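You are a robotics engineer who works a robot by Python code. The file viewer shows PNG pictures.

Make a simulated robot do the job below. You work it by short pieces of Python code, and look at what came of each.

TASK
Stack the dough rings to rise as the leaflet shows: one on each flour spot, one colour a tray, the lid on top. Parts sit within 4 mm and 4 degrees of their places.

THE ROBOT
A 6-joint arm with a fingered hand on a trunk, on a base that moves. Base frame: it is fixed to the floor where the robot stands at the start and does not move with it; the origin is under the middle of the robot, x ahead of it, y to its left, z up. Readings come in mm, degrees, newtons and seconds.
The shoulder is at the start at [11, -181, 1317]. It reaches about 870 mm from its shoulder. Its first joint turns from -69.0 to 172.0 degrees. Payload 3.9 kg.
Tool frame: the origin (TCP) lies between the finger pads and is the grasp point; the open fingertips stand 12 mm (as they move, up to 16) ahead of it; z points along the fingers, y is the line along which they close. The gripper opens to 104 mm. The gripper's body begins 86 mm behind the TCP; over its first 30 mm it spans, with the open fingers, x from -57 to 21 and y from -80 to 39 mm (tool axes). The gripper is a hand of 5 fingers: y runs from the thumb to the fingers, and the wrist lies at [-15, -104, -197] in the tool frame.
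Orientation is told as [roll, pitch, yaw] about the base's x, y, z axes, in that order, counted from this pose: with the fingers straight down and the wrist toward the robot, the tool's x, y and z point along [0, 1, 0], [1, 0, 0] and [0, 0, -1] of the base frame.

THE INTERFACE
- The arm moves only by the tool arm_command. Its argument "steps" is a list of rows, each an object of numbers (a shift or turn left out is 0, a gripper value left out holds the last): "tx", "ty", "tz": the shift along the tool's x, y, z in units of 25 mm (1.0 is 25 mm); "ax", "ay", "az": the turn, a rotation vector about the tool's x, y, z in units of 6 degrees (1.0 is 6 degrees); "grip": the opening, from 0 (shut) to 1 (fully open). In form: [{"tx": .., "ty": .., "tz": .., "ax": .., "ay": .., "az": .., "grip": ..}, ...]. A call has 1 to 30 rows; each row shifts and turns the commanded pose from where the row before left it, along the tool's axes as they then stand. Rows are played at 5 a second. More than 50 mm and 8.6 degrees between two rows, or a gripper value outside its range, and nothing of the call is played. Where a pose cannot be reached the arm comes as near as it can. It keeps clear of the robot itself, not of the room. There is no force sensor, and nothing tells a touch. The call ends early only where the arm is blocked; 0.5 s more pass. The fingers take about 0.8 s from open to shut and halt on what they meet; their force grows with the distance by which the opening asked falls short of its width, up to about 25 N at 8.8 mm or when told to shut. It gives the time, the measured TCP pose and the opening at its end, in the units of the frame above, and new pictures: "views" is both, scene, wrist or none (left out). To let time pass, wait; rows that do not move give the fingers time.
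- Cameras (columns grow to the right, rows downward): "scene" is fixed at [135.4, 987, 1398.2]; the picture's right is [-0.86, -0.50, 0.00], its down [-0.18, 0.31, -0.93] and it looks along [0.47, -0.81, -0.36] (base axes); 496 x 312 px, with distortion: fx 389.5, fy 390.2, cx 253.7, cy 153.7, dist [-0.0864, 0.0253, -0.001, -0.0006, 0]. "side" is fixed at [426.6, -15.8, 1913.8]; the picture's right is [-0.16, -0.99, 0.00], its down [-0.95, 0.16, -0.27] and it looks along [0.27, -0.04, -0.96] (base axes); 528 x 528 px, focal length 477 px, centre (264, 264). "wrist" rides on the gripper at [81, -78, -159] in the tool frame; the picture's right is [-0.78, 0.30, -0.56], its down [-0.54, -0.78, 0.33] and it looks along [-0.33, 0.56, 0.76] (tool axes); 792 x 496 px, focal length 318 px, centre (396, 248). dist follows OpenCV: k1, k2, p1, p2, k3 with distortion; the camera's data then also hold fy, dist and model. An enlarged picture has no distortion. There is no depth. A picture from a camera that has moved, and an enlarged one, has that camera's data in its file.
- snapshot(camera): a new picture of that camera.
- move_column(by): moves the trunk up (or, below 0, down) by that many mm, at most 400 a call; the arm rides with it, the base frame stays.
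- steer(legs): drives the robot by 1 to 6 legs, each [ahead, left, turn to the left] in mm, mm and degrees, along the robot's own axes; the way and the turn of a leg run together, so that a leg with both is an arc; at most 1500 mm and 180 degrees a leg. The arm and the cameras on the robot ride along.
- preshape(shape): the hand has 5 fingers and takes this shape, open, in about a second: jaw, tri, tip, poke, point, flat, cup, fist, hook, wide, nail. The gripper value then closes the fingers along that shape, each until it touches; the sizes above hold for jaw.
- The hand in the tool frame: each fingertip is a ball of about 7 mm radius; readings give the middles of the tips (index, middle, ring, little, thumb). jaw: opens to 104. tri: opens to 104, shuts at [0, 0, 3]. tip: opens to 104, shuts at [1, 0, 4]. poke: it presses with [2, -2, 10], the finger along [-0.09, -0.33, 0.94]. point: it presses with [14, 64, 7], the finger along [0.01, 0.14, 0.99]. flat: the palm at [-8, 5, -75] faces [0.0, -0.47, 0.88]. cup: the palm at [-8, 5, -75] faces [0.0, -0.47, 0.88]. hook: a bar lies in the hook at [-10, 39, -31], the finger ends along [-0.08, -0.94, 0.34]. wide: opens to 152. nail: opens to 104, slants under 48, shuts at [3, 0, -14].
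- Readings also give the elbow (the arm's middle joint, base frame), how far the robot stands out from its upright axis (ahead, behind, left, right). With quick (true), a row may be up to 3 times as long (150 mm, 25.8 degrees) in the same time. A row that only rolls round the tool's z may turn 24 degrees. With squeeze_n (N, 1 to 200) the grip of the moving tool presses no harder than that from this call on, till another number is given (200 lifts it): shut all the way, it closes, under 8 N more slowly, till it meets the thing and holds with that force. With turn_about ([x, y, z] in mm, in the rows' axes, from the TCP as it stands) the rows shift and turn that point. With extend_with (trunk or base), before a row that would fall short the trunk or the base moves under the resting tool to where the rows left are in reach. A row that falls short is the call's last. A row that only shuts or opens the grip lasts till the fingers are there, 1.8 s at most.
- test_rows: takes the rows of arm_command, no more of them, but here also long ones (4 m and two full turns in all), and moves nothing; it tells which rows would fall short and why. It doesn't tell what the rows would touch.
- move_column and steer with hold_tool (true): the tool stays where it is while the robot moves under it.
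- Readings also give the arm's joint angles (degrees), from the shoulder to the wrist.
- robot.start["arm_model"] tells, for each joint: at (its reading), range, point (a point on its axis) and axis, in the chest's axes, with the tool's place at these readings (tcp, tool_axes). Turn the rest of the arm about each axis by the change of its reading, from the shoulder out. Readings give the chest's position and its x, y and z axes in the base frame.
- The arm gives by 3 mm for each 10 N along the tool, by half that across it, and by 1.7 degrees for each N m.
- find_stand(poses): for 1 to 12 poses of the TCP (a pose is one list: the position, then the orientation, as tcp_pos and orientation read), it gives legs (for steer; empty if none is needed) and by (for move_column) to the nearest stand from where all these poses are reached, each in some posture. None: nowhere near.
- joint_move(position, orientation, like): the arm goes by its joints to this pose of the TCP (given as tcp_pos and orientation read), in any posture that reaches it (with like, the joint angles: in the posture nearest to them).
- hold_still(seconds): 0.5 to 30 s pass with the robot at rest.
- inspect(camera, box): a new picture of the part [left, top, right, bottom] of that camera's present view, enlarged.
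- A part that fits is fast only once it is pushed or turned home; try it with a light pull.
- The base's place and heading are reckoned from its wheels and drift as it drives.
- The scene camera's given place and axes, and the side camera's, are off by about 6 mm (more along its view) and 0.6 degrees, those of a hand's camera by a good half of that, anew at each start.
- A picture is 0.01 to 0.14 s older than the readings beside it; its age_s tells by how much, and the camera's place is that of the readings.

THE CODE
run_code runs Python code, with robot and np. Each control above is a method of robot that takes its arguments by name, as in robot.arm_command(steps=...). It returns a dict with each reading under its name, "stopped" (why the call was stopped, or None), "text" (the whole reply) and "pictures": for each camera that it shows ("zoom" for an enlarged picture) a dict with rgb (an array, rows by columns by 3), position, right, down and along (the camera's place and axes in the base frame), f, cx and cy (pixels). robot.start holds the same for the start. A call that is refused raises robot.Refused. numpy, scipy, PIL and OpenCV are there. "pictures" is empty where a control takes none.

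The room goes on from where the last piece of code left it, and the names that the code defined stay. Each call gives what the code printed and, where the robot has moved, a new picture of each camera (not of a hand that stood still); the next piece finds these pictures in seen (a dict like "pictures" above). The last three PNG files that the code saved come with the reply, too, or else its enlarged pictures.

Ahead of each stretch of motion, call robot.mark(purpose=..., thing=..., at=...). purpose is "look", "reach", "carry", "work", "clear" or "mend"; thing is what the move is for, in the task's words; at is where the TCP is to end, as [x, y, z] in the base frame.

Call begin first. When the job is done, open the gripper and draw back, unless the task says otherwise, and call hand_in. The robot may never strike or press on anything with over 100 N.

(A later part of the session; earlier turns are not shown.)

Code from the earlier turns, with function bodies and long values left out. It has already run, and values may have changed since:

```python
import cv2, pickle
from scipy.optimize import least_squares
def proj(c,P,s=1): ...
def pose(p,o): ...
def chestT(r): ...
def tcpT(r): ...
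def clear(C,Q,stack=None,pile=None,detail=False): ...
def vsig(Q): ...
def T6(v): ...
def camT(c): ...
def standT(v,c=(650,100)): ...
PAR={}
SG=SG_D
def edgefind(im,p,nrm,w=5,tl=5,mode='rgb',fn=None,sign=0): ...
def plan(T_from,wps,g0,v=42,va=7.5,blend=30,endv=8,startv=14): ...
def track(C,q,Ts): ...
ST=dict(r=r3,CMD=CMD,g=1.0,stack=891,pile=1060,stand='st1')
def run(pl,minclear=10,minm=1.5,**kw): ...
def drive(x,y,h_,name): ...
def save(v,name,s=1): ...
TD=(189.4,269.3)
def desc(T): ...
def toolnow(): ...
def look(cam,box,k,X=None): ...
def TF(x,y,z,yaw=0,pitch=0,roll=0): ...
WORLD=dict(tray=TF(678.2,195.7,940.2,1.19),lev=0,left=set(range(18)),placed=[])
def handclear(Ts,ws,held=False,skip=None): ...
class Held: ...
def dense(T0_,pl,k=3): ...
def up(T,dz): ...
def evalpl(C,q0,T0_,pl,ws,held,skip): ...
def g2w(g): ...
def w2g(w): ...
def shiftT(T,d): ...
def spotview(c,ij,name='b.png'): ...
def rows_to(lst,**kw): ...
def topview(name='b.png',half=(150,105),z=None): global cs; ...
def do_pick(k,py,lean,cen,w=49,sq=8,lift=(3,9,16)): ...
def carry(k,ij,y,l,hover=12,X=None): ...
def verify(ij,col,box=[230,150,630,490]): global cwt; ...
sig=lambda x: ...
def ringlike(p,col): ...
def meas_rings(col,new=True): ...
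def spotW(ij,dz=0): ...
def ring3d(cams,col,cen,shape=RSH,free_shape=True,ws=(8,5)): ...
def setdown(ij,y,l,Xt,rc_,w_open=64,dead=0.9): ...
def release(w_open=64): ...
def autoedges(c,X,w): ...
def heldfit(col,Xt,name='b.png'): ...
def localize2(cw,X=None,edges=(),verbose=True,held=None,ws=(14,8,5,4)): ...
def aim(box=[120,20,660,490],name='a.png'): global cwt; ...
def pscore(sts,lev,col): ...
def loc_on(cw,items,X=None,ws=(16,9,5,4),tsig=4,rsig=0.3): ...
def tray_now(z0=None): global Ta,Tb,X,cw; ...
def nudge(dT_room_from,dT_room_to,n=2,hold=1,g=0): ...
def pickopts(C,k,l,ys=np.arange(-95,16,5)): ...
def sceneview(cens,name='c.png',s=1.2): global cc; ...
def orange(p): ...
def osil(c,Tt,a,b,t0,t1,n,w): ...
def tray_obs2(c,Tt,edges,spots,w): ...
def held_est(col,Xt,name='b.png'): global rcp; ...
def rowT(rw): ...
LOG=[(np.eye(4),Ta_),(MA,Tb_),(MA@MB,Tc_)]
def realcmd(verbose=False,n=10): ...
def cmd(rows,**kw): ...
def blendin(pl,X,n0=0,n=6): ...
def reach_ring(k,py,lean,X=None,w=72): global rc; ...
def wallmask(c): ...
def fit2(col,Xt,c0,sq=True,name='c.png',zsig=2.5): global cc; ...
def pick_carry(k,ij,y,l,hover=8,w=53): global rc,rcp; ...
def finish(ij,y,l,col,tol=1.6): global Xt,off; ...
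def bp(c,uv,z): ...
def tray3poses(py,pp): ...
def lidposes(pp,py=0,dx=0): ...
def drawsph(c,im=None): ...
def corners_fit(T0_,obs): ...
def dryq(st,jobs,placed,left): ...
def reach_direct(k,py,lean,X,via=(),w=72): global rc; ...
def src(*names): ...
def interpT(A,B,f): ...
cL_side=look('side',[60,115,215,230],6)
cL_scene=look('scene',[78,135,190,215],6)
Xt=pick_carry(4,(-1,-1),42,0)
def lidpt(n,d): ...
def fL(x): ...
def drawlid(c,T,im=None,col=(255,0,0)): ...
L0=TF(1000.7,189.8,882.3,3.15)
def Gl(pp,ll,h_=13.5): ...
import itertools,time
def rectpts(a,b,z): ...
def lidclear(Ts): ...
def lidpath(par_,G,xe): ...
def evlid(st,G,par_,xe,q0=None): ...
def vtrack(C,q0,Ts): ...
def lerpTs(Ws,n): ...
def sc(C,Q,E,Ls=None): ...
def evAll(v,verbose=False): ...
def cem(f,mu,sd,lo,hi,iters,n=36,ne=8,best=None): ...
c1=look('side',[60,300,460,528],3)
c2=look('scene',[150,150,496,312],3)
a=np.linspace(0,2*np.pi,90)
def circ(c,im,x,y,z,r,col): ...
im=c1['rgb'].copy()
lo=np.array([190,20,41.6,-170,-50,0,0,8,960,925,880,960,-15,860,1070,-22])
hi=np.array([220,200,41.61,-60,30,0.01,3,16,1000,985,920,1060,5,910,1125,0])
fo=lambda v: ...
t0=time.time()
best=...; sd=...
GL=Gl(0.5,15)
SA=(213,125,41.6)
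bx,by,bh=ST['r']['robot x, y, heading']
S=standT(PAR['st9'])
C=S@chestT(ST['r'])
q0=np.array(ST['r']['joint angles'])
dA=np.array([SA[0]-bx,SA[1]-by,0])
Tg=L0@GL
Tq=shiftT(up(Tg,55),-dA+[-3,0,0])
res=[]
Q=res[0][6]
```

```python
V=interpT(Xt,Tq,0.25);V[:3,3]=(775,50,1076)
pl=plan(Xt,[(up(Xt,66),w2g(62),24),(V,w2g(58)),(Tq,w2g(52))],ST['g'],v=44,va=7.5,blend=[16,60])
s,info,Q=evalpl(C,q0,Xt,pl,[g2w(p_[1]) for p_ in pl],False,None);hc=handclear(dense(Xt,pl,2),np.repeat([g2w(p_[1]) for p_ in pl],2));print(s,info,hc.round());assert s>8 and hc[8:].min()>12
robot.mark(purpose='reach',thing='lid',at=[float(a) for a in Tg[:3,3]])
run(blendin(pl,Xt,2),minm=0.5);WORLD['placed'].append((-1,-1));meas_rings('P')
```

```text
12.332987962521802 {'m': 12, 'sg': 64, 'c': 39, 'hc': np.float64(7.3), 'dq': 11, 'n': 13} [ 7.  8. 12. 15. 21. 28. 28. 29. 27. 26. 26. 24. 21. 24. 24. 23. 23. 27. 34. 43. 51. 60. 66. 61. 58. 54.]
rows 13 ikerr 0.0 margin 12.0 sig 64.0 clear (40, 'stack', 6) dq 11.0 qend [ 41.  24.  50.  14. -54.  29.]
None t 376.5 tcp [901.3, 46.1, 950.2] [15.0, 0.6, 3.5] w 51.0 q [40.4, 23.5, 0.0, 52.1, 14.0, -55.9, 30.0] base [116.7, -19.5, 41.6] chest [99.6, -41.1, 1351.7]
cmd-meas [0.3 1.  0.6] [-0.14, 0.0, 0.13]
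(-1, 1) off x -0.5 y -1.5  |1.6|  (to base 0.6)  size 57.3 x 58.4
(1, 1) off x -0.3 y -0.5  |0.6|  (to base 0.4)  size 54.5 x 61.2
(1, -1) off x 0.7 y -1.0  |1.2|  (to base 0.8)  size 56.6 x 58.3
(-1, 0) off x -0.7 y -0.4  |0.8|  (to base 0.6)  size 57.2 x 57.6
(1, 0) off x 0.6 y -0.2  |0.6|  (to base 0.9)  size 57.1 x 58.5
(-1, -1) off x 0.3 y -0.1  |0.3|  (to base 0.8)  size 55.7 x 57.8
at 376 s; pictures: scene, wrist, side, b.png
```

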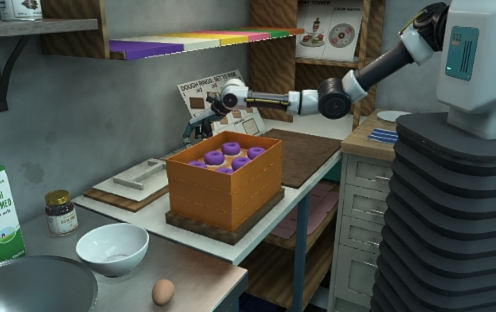

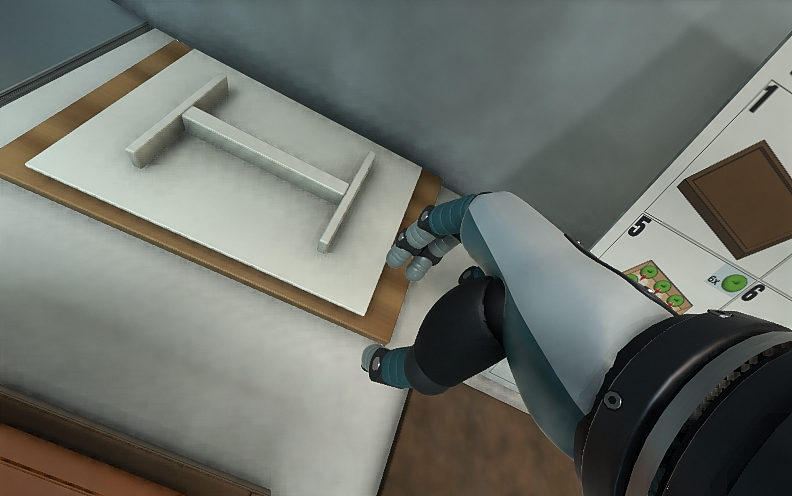

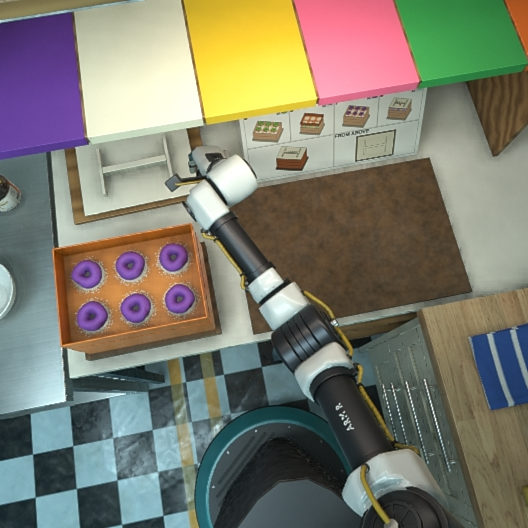

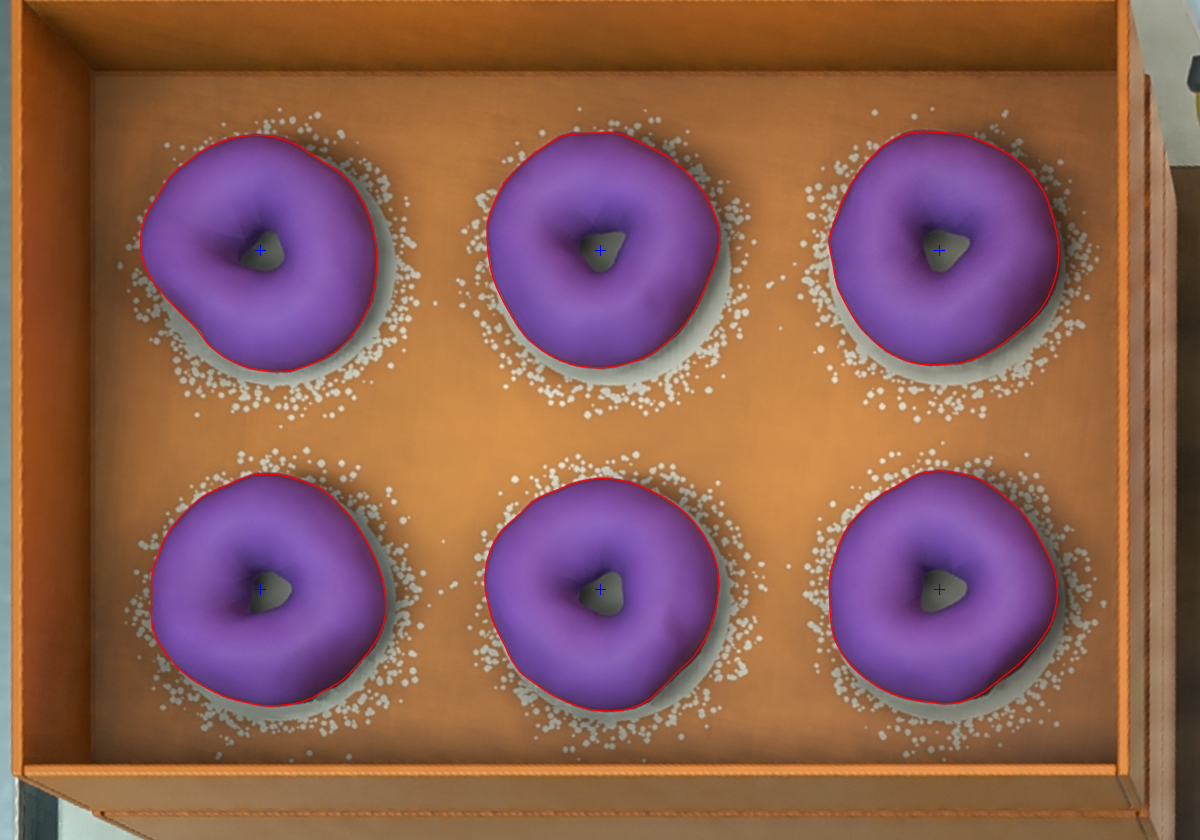

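```python
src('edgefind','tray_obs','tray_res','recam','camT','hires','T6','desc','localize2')
cL_w=look('wrist',[0,20,460,350],3);XL_w=toolnow()
save(drawlid(cL_w,L0),'a.png');save(cL_w['rgb'],'b.png')
```

```text
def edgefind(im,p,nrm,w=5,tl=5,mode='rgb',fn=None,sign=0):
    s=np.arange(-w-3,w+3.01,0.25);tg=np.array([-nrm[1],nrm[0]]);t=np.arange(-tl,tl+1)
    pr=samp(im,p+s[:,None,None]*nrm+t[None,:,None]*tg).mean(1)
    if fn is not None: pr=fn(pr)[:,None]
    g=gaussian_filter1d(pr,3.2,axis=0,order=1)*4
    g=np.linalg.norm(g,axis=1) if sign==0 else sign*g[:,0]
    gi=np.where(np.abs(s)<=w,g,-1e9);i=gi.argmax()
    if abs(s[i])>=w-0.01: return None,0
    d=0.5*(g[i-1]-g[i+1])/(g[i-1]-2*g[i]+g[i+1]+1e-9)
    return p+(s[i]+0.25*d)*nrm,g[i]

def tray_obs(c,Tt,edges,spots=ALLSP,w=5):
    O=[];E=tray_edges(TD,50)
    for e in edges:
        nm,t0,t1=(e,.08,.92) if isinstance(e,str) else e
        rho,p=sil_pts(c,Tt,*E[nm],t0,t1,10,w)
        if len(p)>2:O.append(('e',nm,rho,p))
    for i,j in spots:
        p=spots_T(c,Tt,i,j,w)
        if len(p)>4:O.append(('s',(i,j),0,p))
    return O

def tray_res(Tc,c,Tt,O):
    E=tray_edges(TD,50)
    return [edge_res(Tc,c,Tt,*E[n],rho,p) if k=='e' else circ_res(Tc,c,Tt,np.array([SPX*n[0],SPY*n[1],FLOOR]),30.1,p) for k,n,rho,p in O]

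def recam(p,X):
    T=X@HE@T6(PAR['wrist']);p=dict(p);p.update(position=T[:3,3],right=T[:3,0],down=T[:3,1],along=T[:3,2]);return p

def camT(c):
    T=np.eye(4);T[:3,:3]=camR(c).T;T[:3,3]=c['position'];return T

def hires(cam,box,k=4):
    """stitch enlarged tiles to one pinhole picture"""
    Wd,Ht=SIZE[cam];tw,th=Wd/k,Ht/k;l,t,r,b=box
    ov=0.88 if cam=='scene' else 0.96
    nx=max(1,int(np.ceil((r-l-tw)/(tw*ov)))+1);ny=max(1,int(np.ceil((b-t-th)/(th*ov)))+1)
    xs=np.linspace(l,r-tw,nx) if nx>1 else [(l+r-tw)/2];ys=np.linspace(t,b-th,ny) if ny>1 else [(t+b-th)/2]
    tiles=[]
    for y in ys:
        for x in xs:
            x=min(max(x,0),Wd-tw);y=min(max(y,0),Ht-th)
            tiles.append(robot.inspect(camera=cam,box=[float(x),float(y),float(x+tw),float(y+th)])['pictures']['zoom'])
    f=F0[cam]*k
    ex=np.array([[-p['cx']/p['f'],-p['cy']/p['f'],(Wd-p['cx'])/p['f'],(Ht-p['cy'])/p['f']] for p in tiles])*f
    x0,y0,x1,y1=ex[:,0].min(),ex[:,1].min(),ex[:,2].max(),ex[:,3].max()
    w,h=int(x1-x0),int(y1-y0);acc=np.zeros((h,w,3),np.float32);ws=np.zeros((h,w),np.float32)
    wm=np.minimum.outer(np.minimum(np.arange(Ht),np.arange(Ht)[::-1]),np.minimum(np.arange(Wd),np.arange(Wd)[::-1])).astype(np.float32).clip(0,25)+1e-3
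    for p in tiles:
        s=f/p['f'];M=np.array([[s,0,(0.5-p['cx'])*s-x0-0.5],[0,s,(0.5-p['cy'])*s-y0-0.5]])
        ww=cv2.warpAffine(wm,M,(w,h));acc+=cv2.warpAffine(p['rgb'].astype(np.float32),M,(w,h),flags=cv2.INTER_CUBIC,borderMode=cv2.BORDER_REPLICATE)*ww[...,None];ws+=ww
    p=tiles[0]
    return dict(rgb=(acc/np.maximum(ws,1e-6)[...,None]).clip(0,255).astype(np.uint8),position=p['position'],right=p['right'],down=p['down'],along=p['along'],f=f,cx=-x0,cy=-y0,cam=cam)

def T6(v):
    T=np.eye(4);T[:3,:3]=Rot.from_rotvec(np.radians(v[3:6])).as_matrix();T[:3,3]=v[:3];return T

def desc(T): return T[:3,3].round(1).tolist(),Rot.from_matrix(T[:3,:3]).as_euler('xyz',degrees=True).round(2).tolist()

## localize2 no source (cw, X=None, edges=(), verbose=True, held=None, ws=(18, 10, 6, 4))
at 376 s; pictures: a.png, b.png
```

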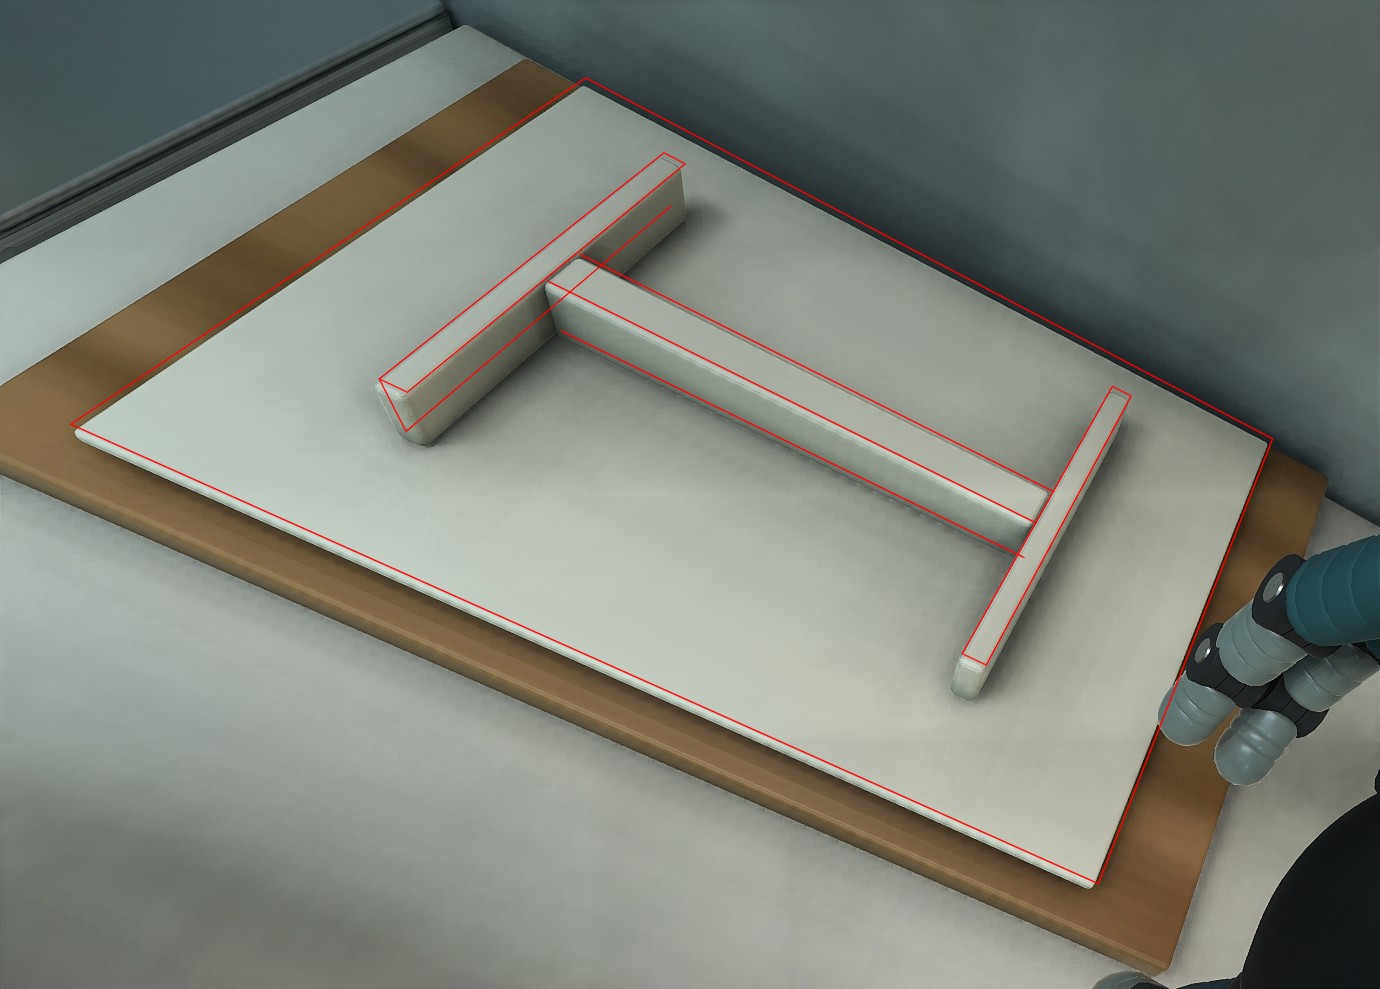

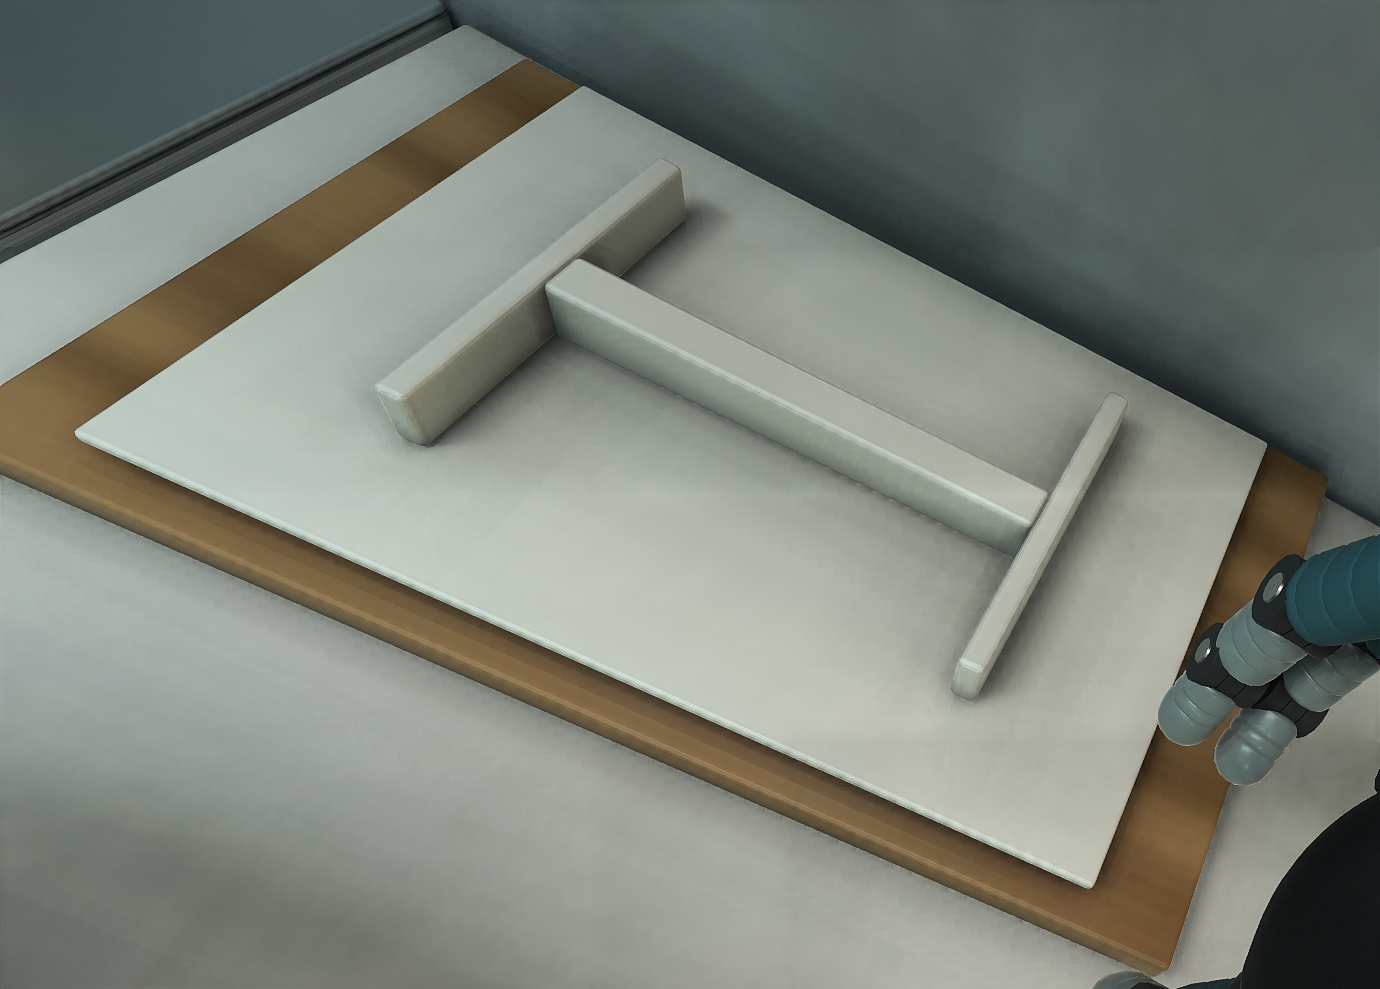

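```python
LS=dict(a=95.,b=135.,t=3.,r=1.)
def laxes(nm,ls=None):
    ls=ls or LS;a_,b_,t,r=ls['a']-ls['r'],ls['b']-ls['r'],ls['t'],ls['r']
    A,B,n=dict(F=((-a_,b_),(-a_,-b_),(-1,0)),B=((a_,b_),(a_,-b_),(1,0)),L=((-a_,b_),(a_,b_),(0,1)),R=((-a_,-b_),(a_,-b_),(0,-1)))[nm]
    return [(np.r_[A,z],np.r_[B,z]) for z in (-r,r-t)],np.r_[n,0.]
def lres(c,T,nm,uv,ls=None):
    """signed px distance of picture points outward of the plate's outline"""
    M=np.linalg.inv(camT(c))@T;ax,n=laxes(nm,ls);d=np.c_[(uv-[c['cx'],c['cy']])/c['f'],np.ones(len(uv))];out=[]
    for A,B in ax:
        A=M[:3,:3]@A+M[:3,3];B=M[:3,:3]@B+M[:3,3];u=(B-A)/np.linalg.norm(B-A);N=np.cross(d,u);nn=np.linalg.norm(N,axis=1);N/=nn[:,None]
        N*=np.sign(N@(M[:3,:3]@n))[:,None];dep=np.linalg.norm(np.cross(A,u))/nn
        out.append((-(N@A)-LS['r'])*c['f']/dep)
    return np.min(out,axis=0)
def lobs(c,T,edges,w,n=16,mask=None):
    O=[];H,Wd=c['rgb'].shape[:2]
    for e in edges:
        nm,t0,t1=(e,.05,.95) if isinstance(e,str) else e
        ax,no=laxes(nm);A,B=[(T@np.r_[p,1])[:3] for p in ax[0]];P=A+np.linspace(t0,t1,n)[:,None]*(B-A);P=P[(P-c['position'])@c['along']>30]
        if len(P)<3:continue
        uv=proj(c,P);dv=uv[-1]-uv[0];dv/=np.linalg.norm(dv);nr=np.array([-dv[1],dv[0]])
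        if (proj(c,P[len(P)//2]+T[:3,:3]@no)[0]-uv[len(P)//2])@nr<0:nr=-nr
        for _ in range(2):uv=uv-lres(c,T,nm,uv)[:,None]*nr
        pts=[]
        for p in uv:
            if not(w+10<p[0]<Wd-w-10 and w+10<p[1]<H-w-10):continue
            if mask is not None and mask[int(p[1]),int(p[0])]:continue
            q,g=edgefind(c['rgb'],p,nr,w)
            if q is not None and g>2.5:pts.append(q)
        pts=np.array(pts).reshape(-1,2)
        if len(pts)>=4:
            from scipy.stats import theilslopes
            e_=(pts-uv[0])@nr;tt=(pts-uv[0])@dv;k,b=theilslopes(e_,tt,method='joint')[:2];pts=pts[np.abs(e_-k*tt-b)<1.3]
        if len(pts)>=3:O.append((nm,pts))
    return O
def fit_lid(T,cams,ws=(12,7,4),prior=None,verbose=True):
    global LO
    for w in ws:
        LO=[(c,lobs(c,T,ed,w)) for c,ed in cams]
        def f(x):
            Tt=T@T6(x);R=[lres(c,Tt,nm,p) for c,O in LO for nm,p in O]
            if prior is not None:R.append(prior(Tt))
            return np.concatenate(R+[x*0.01])
        s=least_squares(f,np.zeros(6),loss='cauchy',f_scale=1.0 if w<6 else 2.5,x_scale=[1,1,1,.3,.3,.3]);T=T@T6(s.x)
    if verbose:
        for c,O in LO:print('  ',c.get('cam'),[(nm,len(p),round(float(np.median(lres(c,T,nm,p))),1),round(float(np.abs(lres(c,T,nm,p)).mean()),1)) for nm,p in O])
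        print('  ',desc(T),'sd',np.sqrt(np.diag(np.linalg.pinv(s.jac.T@s.jac))).round(2).tolist())
    return T
def showlid(i,T):
    c,O=LO[i];im=drawlid(c,T)
    for nm,p in O:
        for q in p:cv2.circle(im,(int(q[0]*16-8),int(q[1]*16-8)),40,(0,0,255),-1,cv2.LINE_AA,4)
    return im
Lw=fit_lid(L0,[(cL_w,['F','B','L',('R',.6,.97)]+[('R',.03,.25)])])
save(showlid(0,Lw),'a.png')
Lf=fit_lid(L0,[(cL_side,['F',('L',.03,.85),('R',.03,.85)]),(cL_scene,[('F',.03,.45),'L','B'])])
save(showlid(0,Lf),'b.png');save(showlid(1,Lf),'c.png',1.5)
```

```text
wrist [('F', 16, -0.0, 0.0), ('B', 16, 0.0, 0.0), ('L', 16, -0.0, 0.0), ('R', 16, -0.0, 0.0), ('R', 16, 0.0, 0.0)]
   ([999.4, 190.4, 880.6], [-0.11, -0.05, 3.13]) sd [0.11, 0.07, 0.18, 0.09, 0.07, 0.04]
   side [('F', 16, -0.3, 0.3), ('L', 16, -0.4, 0.5), ('R', 16, -2.2, 2.3)]
   scene [('F', 16, 0.6, 0.6), ('L', 15, -0.7, 0.8), ('B', 16, -0.3, 0.5)]
   ([1000.4, 189.3, 882.7], [0.44, -0.12, 3.46]) sd [0.28, 0.15, 0.28, 0.17, 0.13, 0.12]
at 376 s; pictures: a.png, b.png, c.png
```

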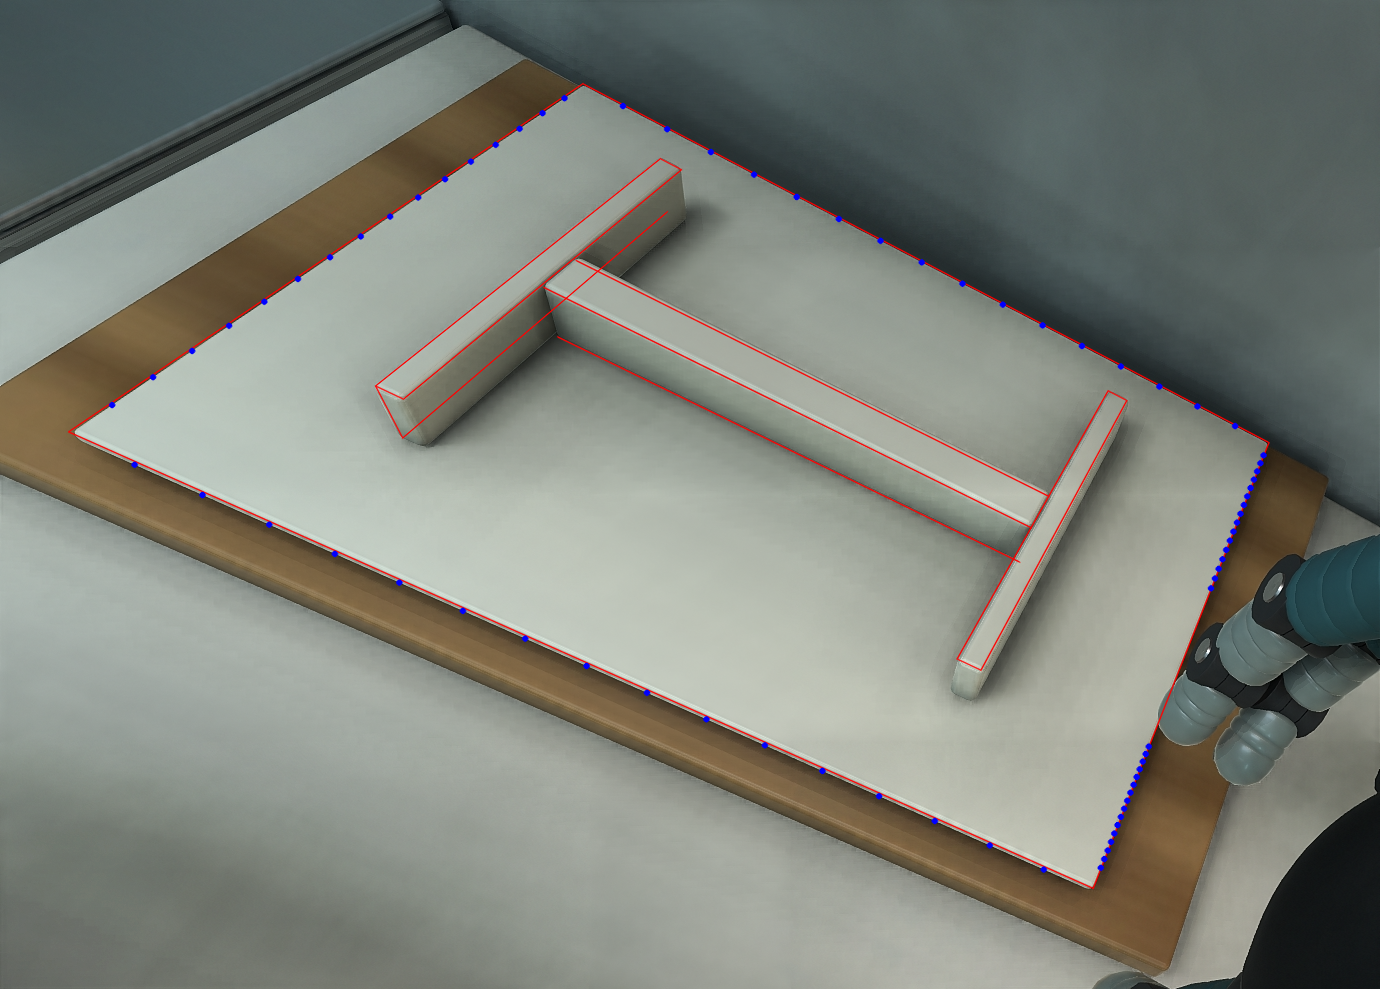

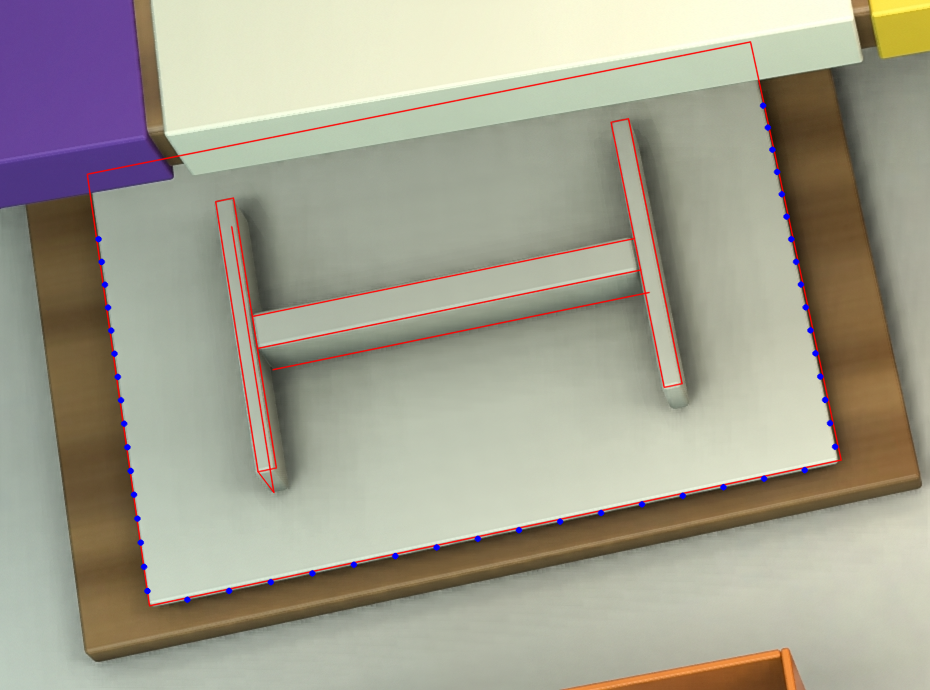

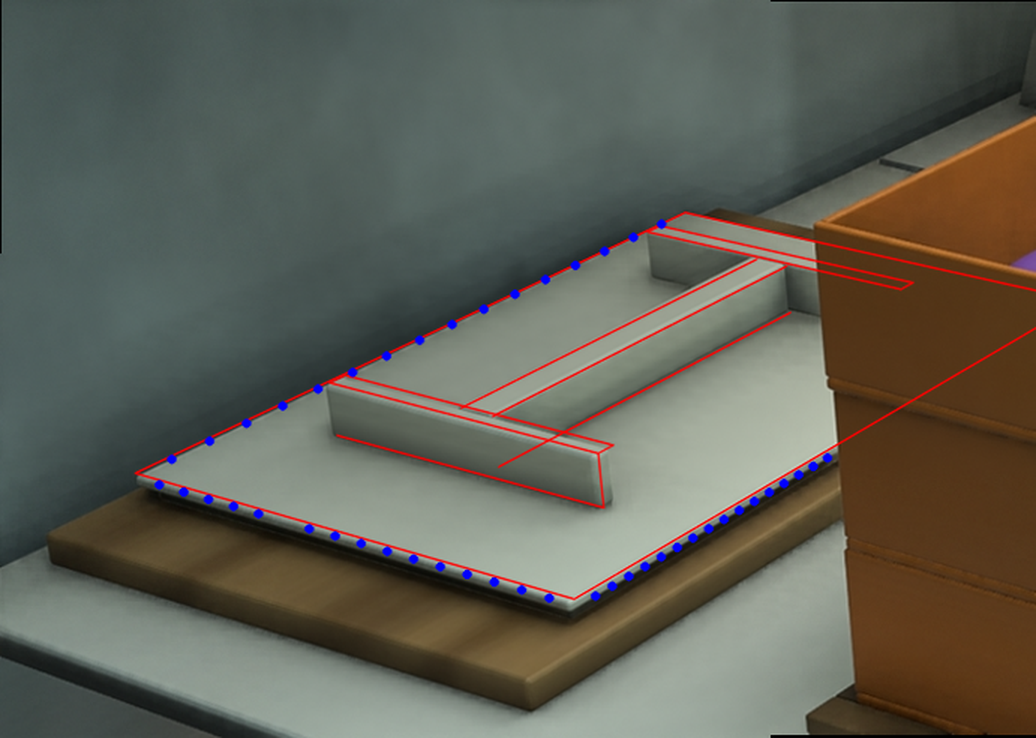

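```python
print(TD);LS.update(a=94.7,b=134.7)
Lw=fit_lid(Lw,[(cL_w,['F','B','L',('R',.6,.97),('R',.03,.25)])],ws=(4,))
robot.mark(purpose='reach',thing='lid',at=[float(a) for a in Tg[:3,3]])
r0=ST['r'];drive(SA[0],SA[1],SA[2],'st10')
LOG[:]=[(np.eye(4),tcpT(ST['r']))];CMD_drive=ST['CMD'].copy();ST['CMD']=tcpT(ST['r'])
cw=look('wrist',[60,20,660,470],3);X=toolnow();save(drawlid(cw,L0),'a.png',0.75)
```

```text
(189.4, 269.3)
   wrist [('F', 16, 0.0, 0.0), ('B', 16, 0.1, 0.1), ('L', 16, -0.1, 0.1), ('R', 16, -0.1, 0.1), ('R', 16, 0.0, 0.0)]
   ([999.0, 190.1, 881.2], [-0.13, -0.09, 3.13]) sd [0.11, 0.07, 0.18, 0.09, 0.07, 0.04]
None t 378.8 tcp [994.3, 192.9, 951.6] [14.9, 0.6, 3.7] w 51.0 q [40.5, 23.4, 0.0, 52.0, 13.8, -55.8, 30.0] base [210.9, 125.2, 41.7] chest [192.9, 101.6, 1350.9]
cmd-meas [ 1.4  0.3 -0.8]
at 379 s; pictures: scene, wrist, side, a.png
```

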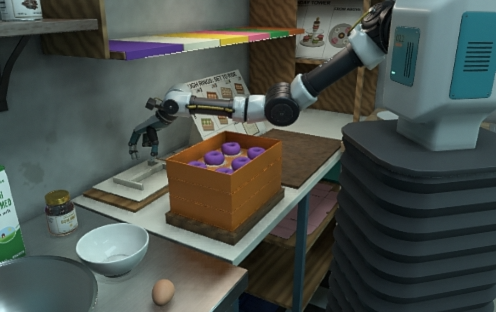

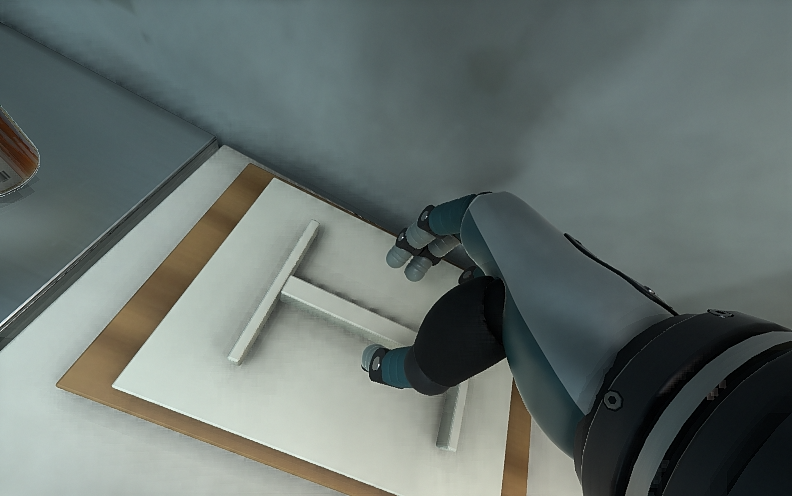

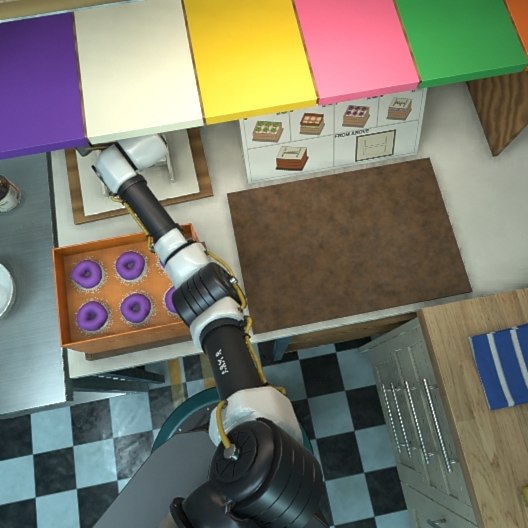

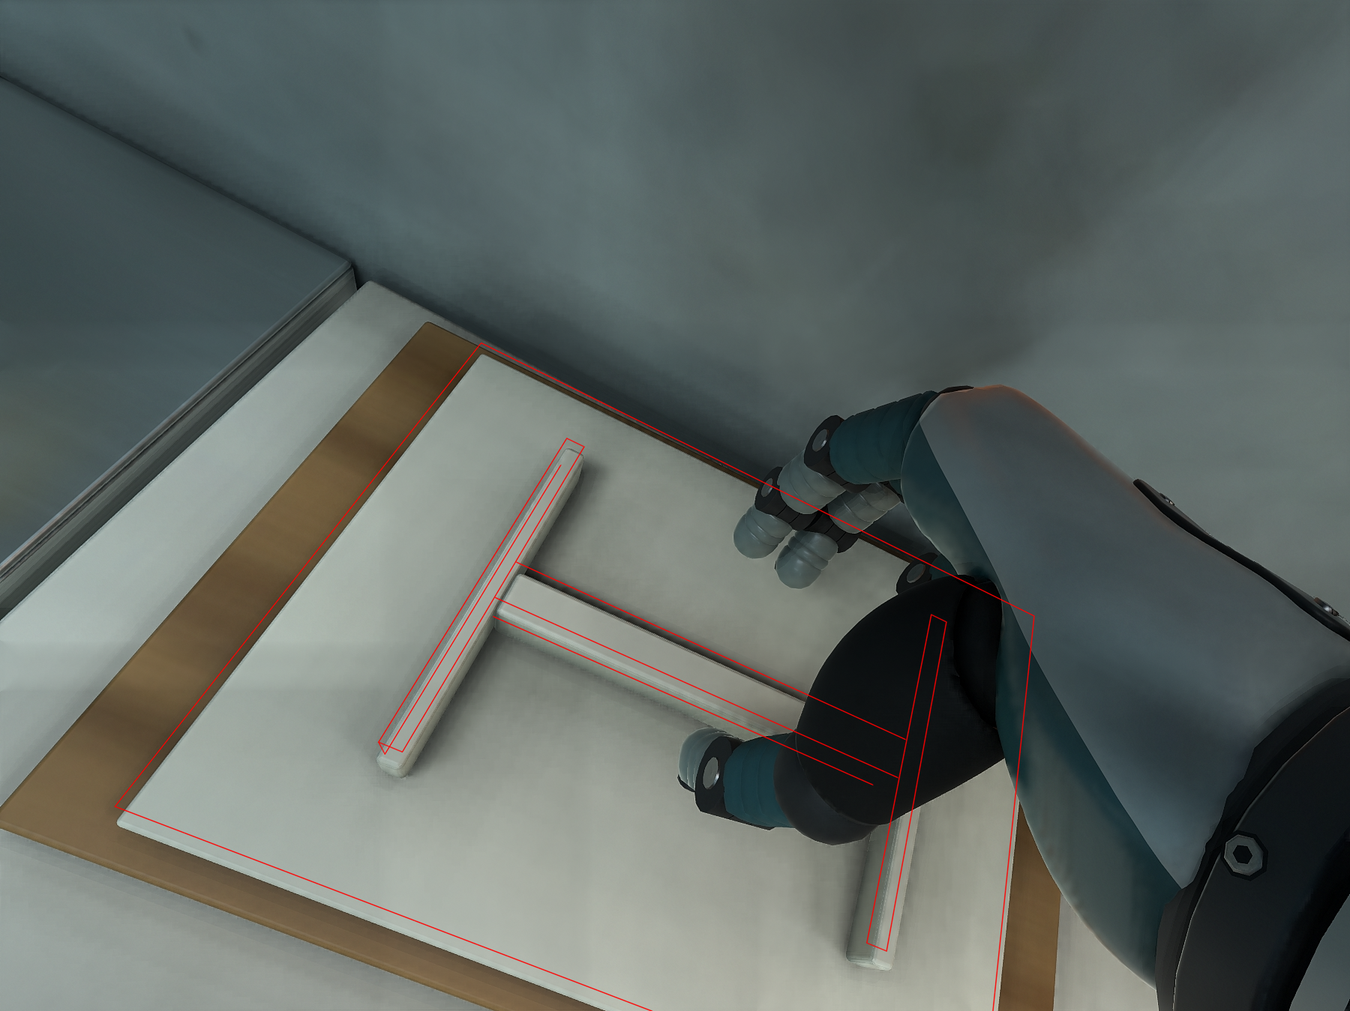

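```python
cw=look('wrist',[60,140,600,496],3);X=toolnow()
Lw=fit_lid(shiftT(L0,[-4,0,-1.5]),[(cw,[('F',.03,.6),('B',.03,.35),'L',('R',.15,.4)])],ws=(12,7,4))
save(showlid(0,Lw),'a.png',0.8)
print('hand in lid',desc(np.linalg.inv(Lw)@X))
cs=look('scene',[120,70,330,190],4);im,P=drawsph(cs);save(im,'b.png')
Tg=Lw@GL;S=standT(PAR['st10']);C=S@chestT(ST['r']);Q,E=track(C,np.array(ST['r']['joint angles']),lerpTs([X,Tg],4));print(Q.round(),E,clear(C,Q,1041,883,True),vsig(Q)*SG)
```

```text
wrist [('F', 16, 0.0, 0.0), ('B', 16, 0.0, 0.1), ('L', 16, -0.0, 0.0), ('R', 16, -0.0, 0.0)]
   ([996.7, 187.4, 882.9], [-0.09, -0.03, 3.1]) sd [0.08, 0.19, 0.08, 0.18, 0.18, 0.05]
hand in lid ([-1.8, 3.4, 68.7], [-179.35, -14.99, 90.24])
[[ 41.  23.   0.  48.  14. -53.  29.]
 [ 42.  23.   0.  45.  14. -50.  28.]
 [ 43.  22.   0.  40.  14. -47.  28.]
 [ 44.  22.   0.  35.  14. -43.  27.]] [0. 0. 0. 0.] [(26, 'stack', 3), (22, 'stack', 3), (20, 'stack', 3), (18, 'stack', 4)] [62.1 56.8 50.1 41.4]
at 379 s; pictures: a.png, b.png
```

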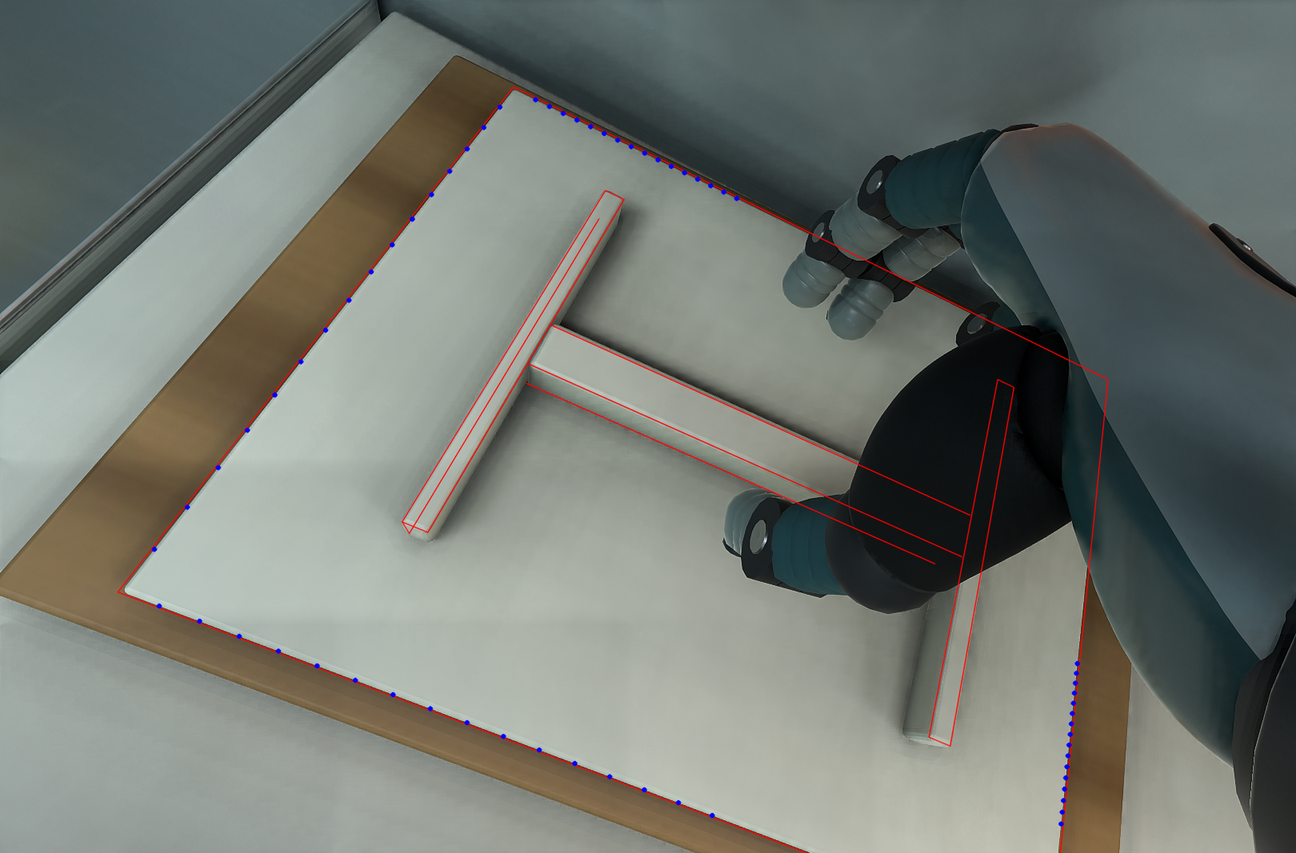

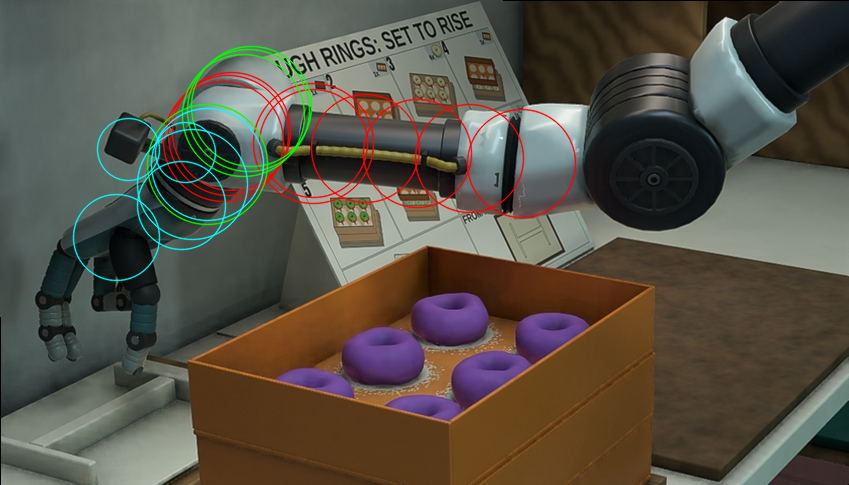

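```python
Grel=np.linalg.inv(Lw)@X
PAR['st10'][:2]+=[2.8,2.5];X=toolnow();Lw=X@np.linalg.inv(Grel);Lw=TF(*Lw[:3,3],3.1)
GL=pose([0.4,-0.9,16],[15,0.3,0]);Tg=Lw@GL
robot.mark(purpose='reach',thing='lid',at=[float(a) for a in Tg[:3,3]])
pl=plan(X,[(up(Tg,25),w2g(48)),(Tg,w2g(44),14)],ST['g'],v=24,blend=10)
run(blendin(pl,X,0,2))
cw=look('wrist',[20,100,600,496],3);X=toolnow()
Lw2=fit_lid(Lw,[(cw,[('F',.03,.4),('B',.03,.4),'L',('R',.35,.5)])],ws=(12,7,4))
save(showlid(0,Lw2),'a.png',0.8);print('hand in lid',desc(np.linalg.inv(Lw2)@X));print(ST['r']['fingertips'])
cs=look('scene',[100,130,190,205],6);save(drawlid(cs,L0),'b.png',1.5)
```

```text
rows 4 ikerr 0.0 margin 35.0 sig 43.0 clear (19, 'stack', 4) dq 4.0 qend [ 44.  22.  37.  14. -44.  27.]
None t 380.0 tcp [996.3, 189.7, 899.2] [15.3, 0.2, 3.1] w 42.5 q [42.4, 21.9, 0.0, 39.2, 13.7, -44.6, 28.0] base [210.8, 125.1, 41.6] chest [191.4, 101.1, 1352.2]
cmd-meas [ 0.5 -1.1 -0.3] [0.15, -0.3, -0.16]
   wrist [('F', 16, 0.0, 0.0), ('B', 16, -0.0, 0.1), ('L', 16, -0.0, 0.0)]
   ([1000.7, 191.2, 882.4], [-0.02, -0.03, 3.01]) sd [0.13, 0.21, 0.36, 0.2, 0.2, 0.07]
hand in lid ([-1.2, -1.1, 16.8], [-179.76, -15.32, 89.84])
[[9.5, 29.2, 3.1], [-9.3, 28.1, 3.7], [-24.7, -7.4, -55.6], [-35.7, -7.4, -61.6], [-0.3, -28.7, 2.7]]
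at 380 s; pictures: scene, wrist, side, a.png, b.png
```

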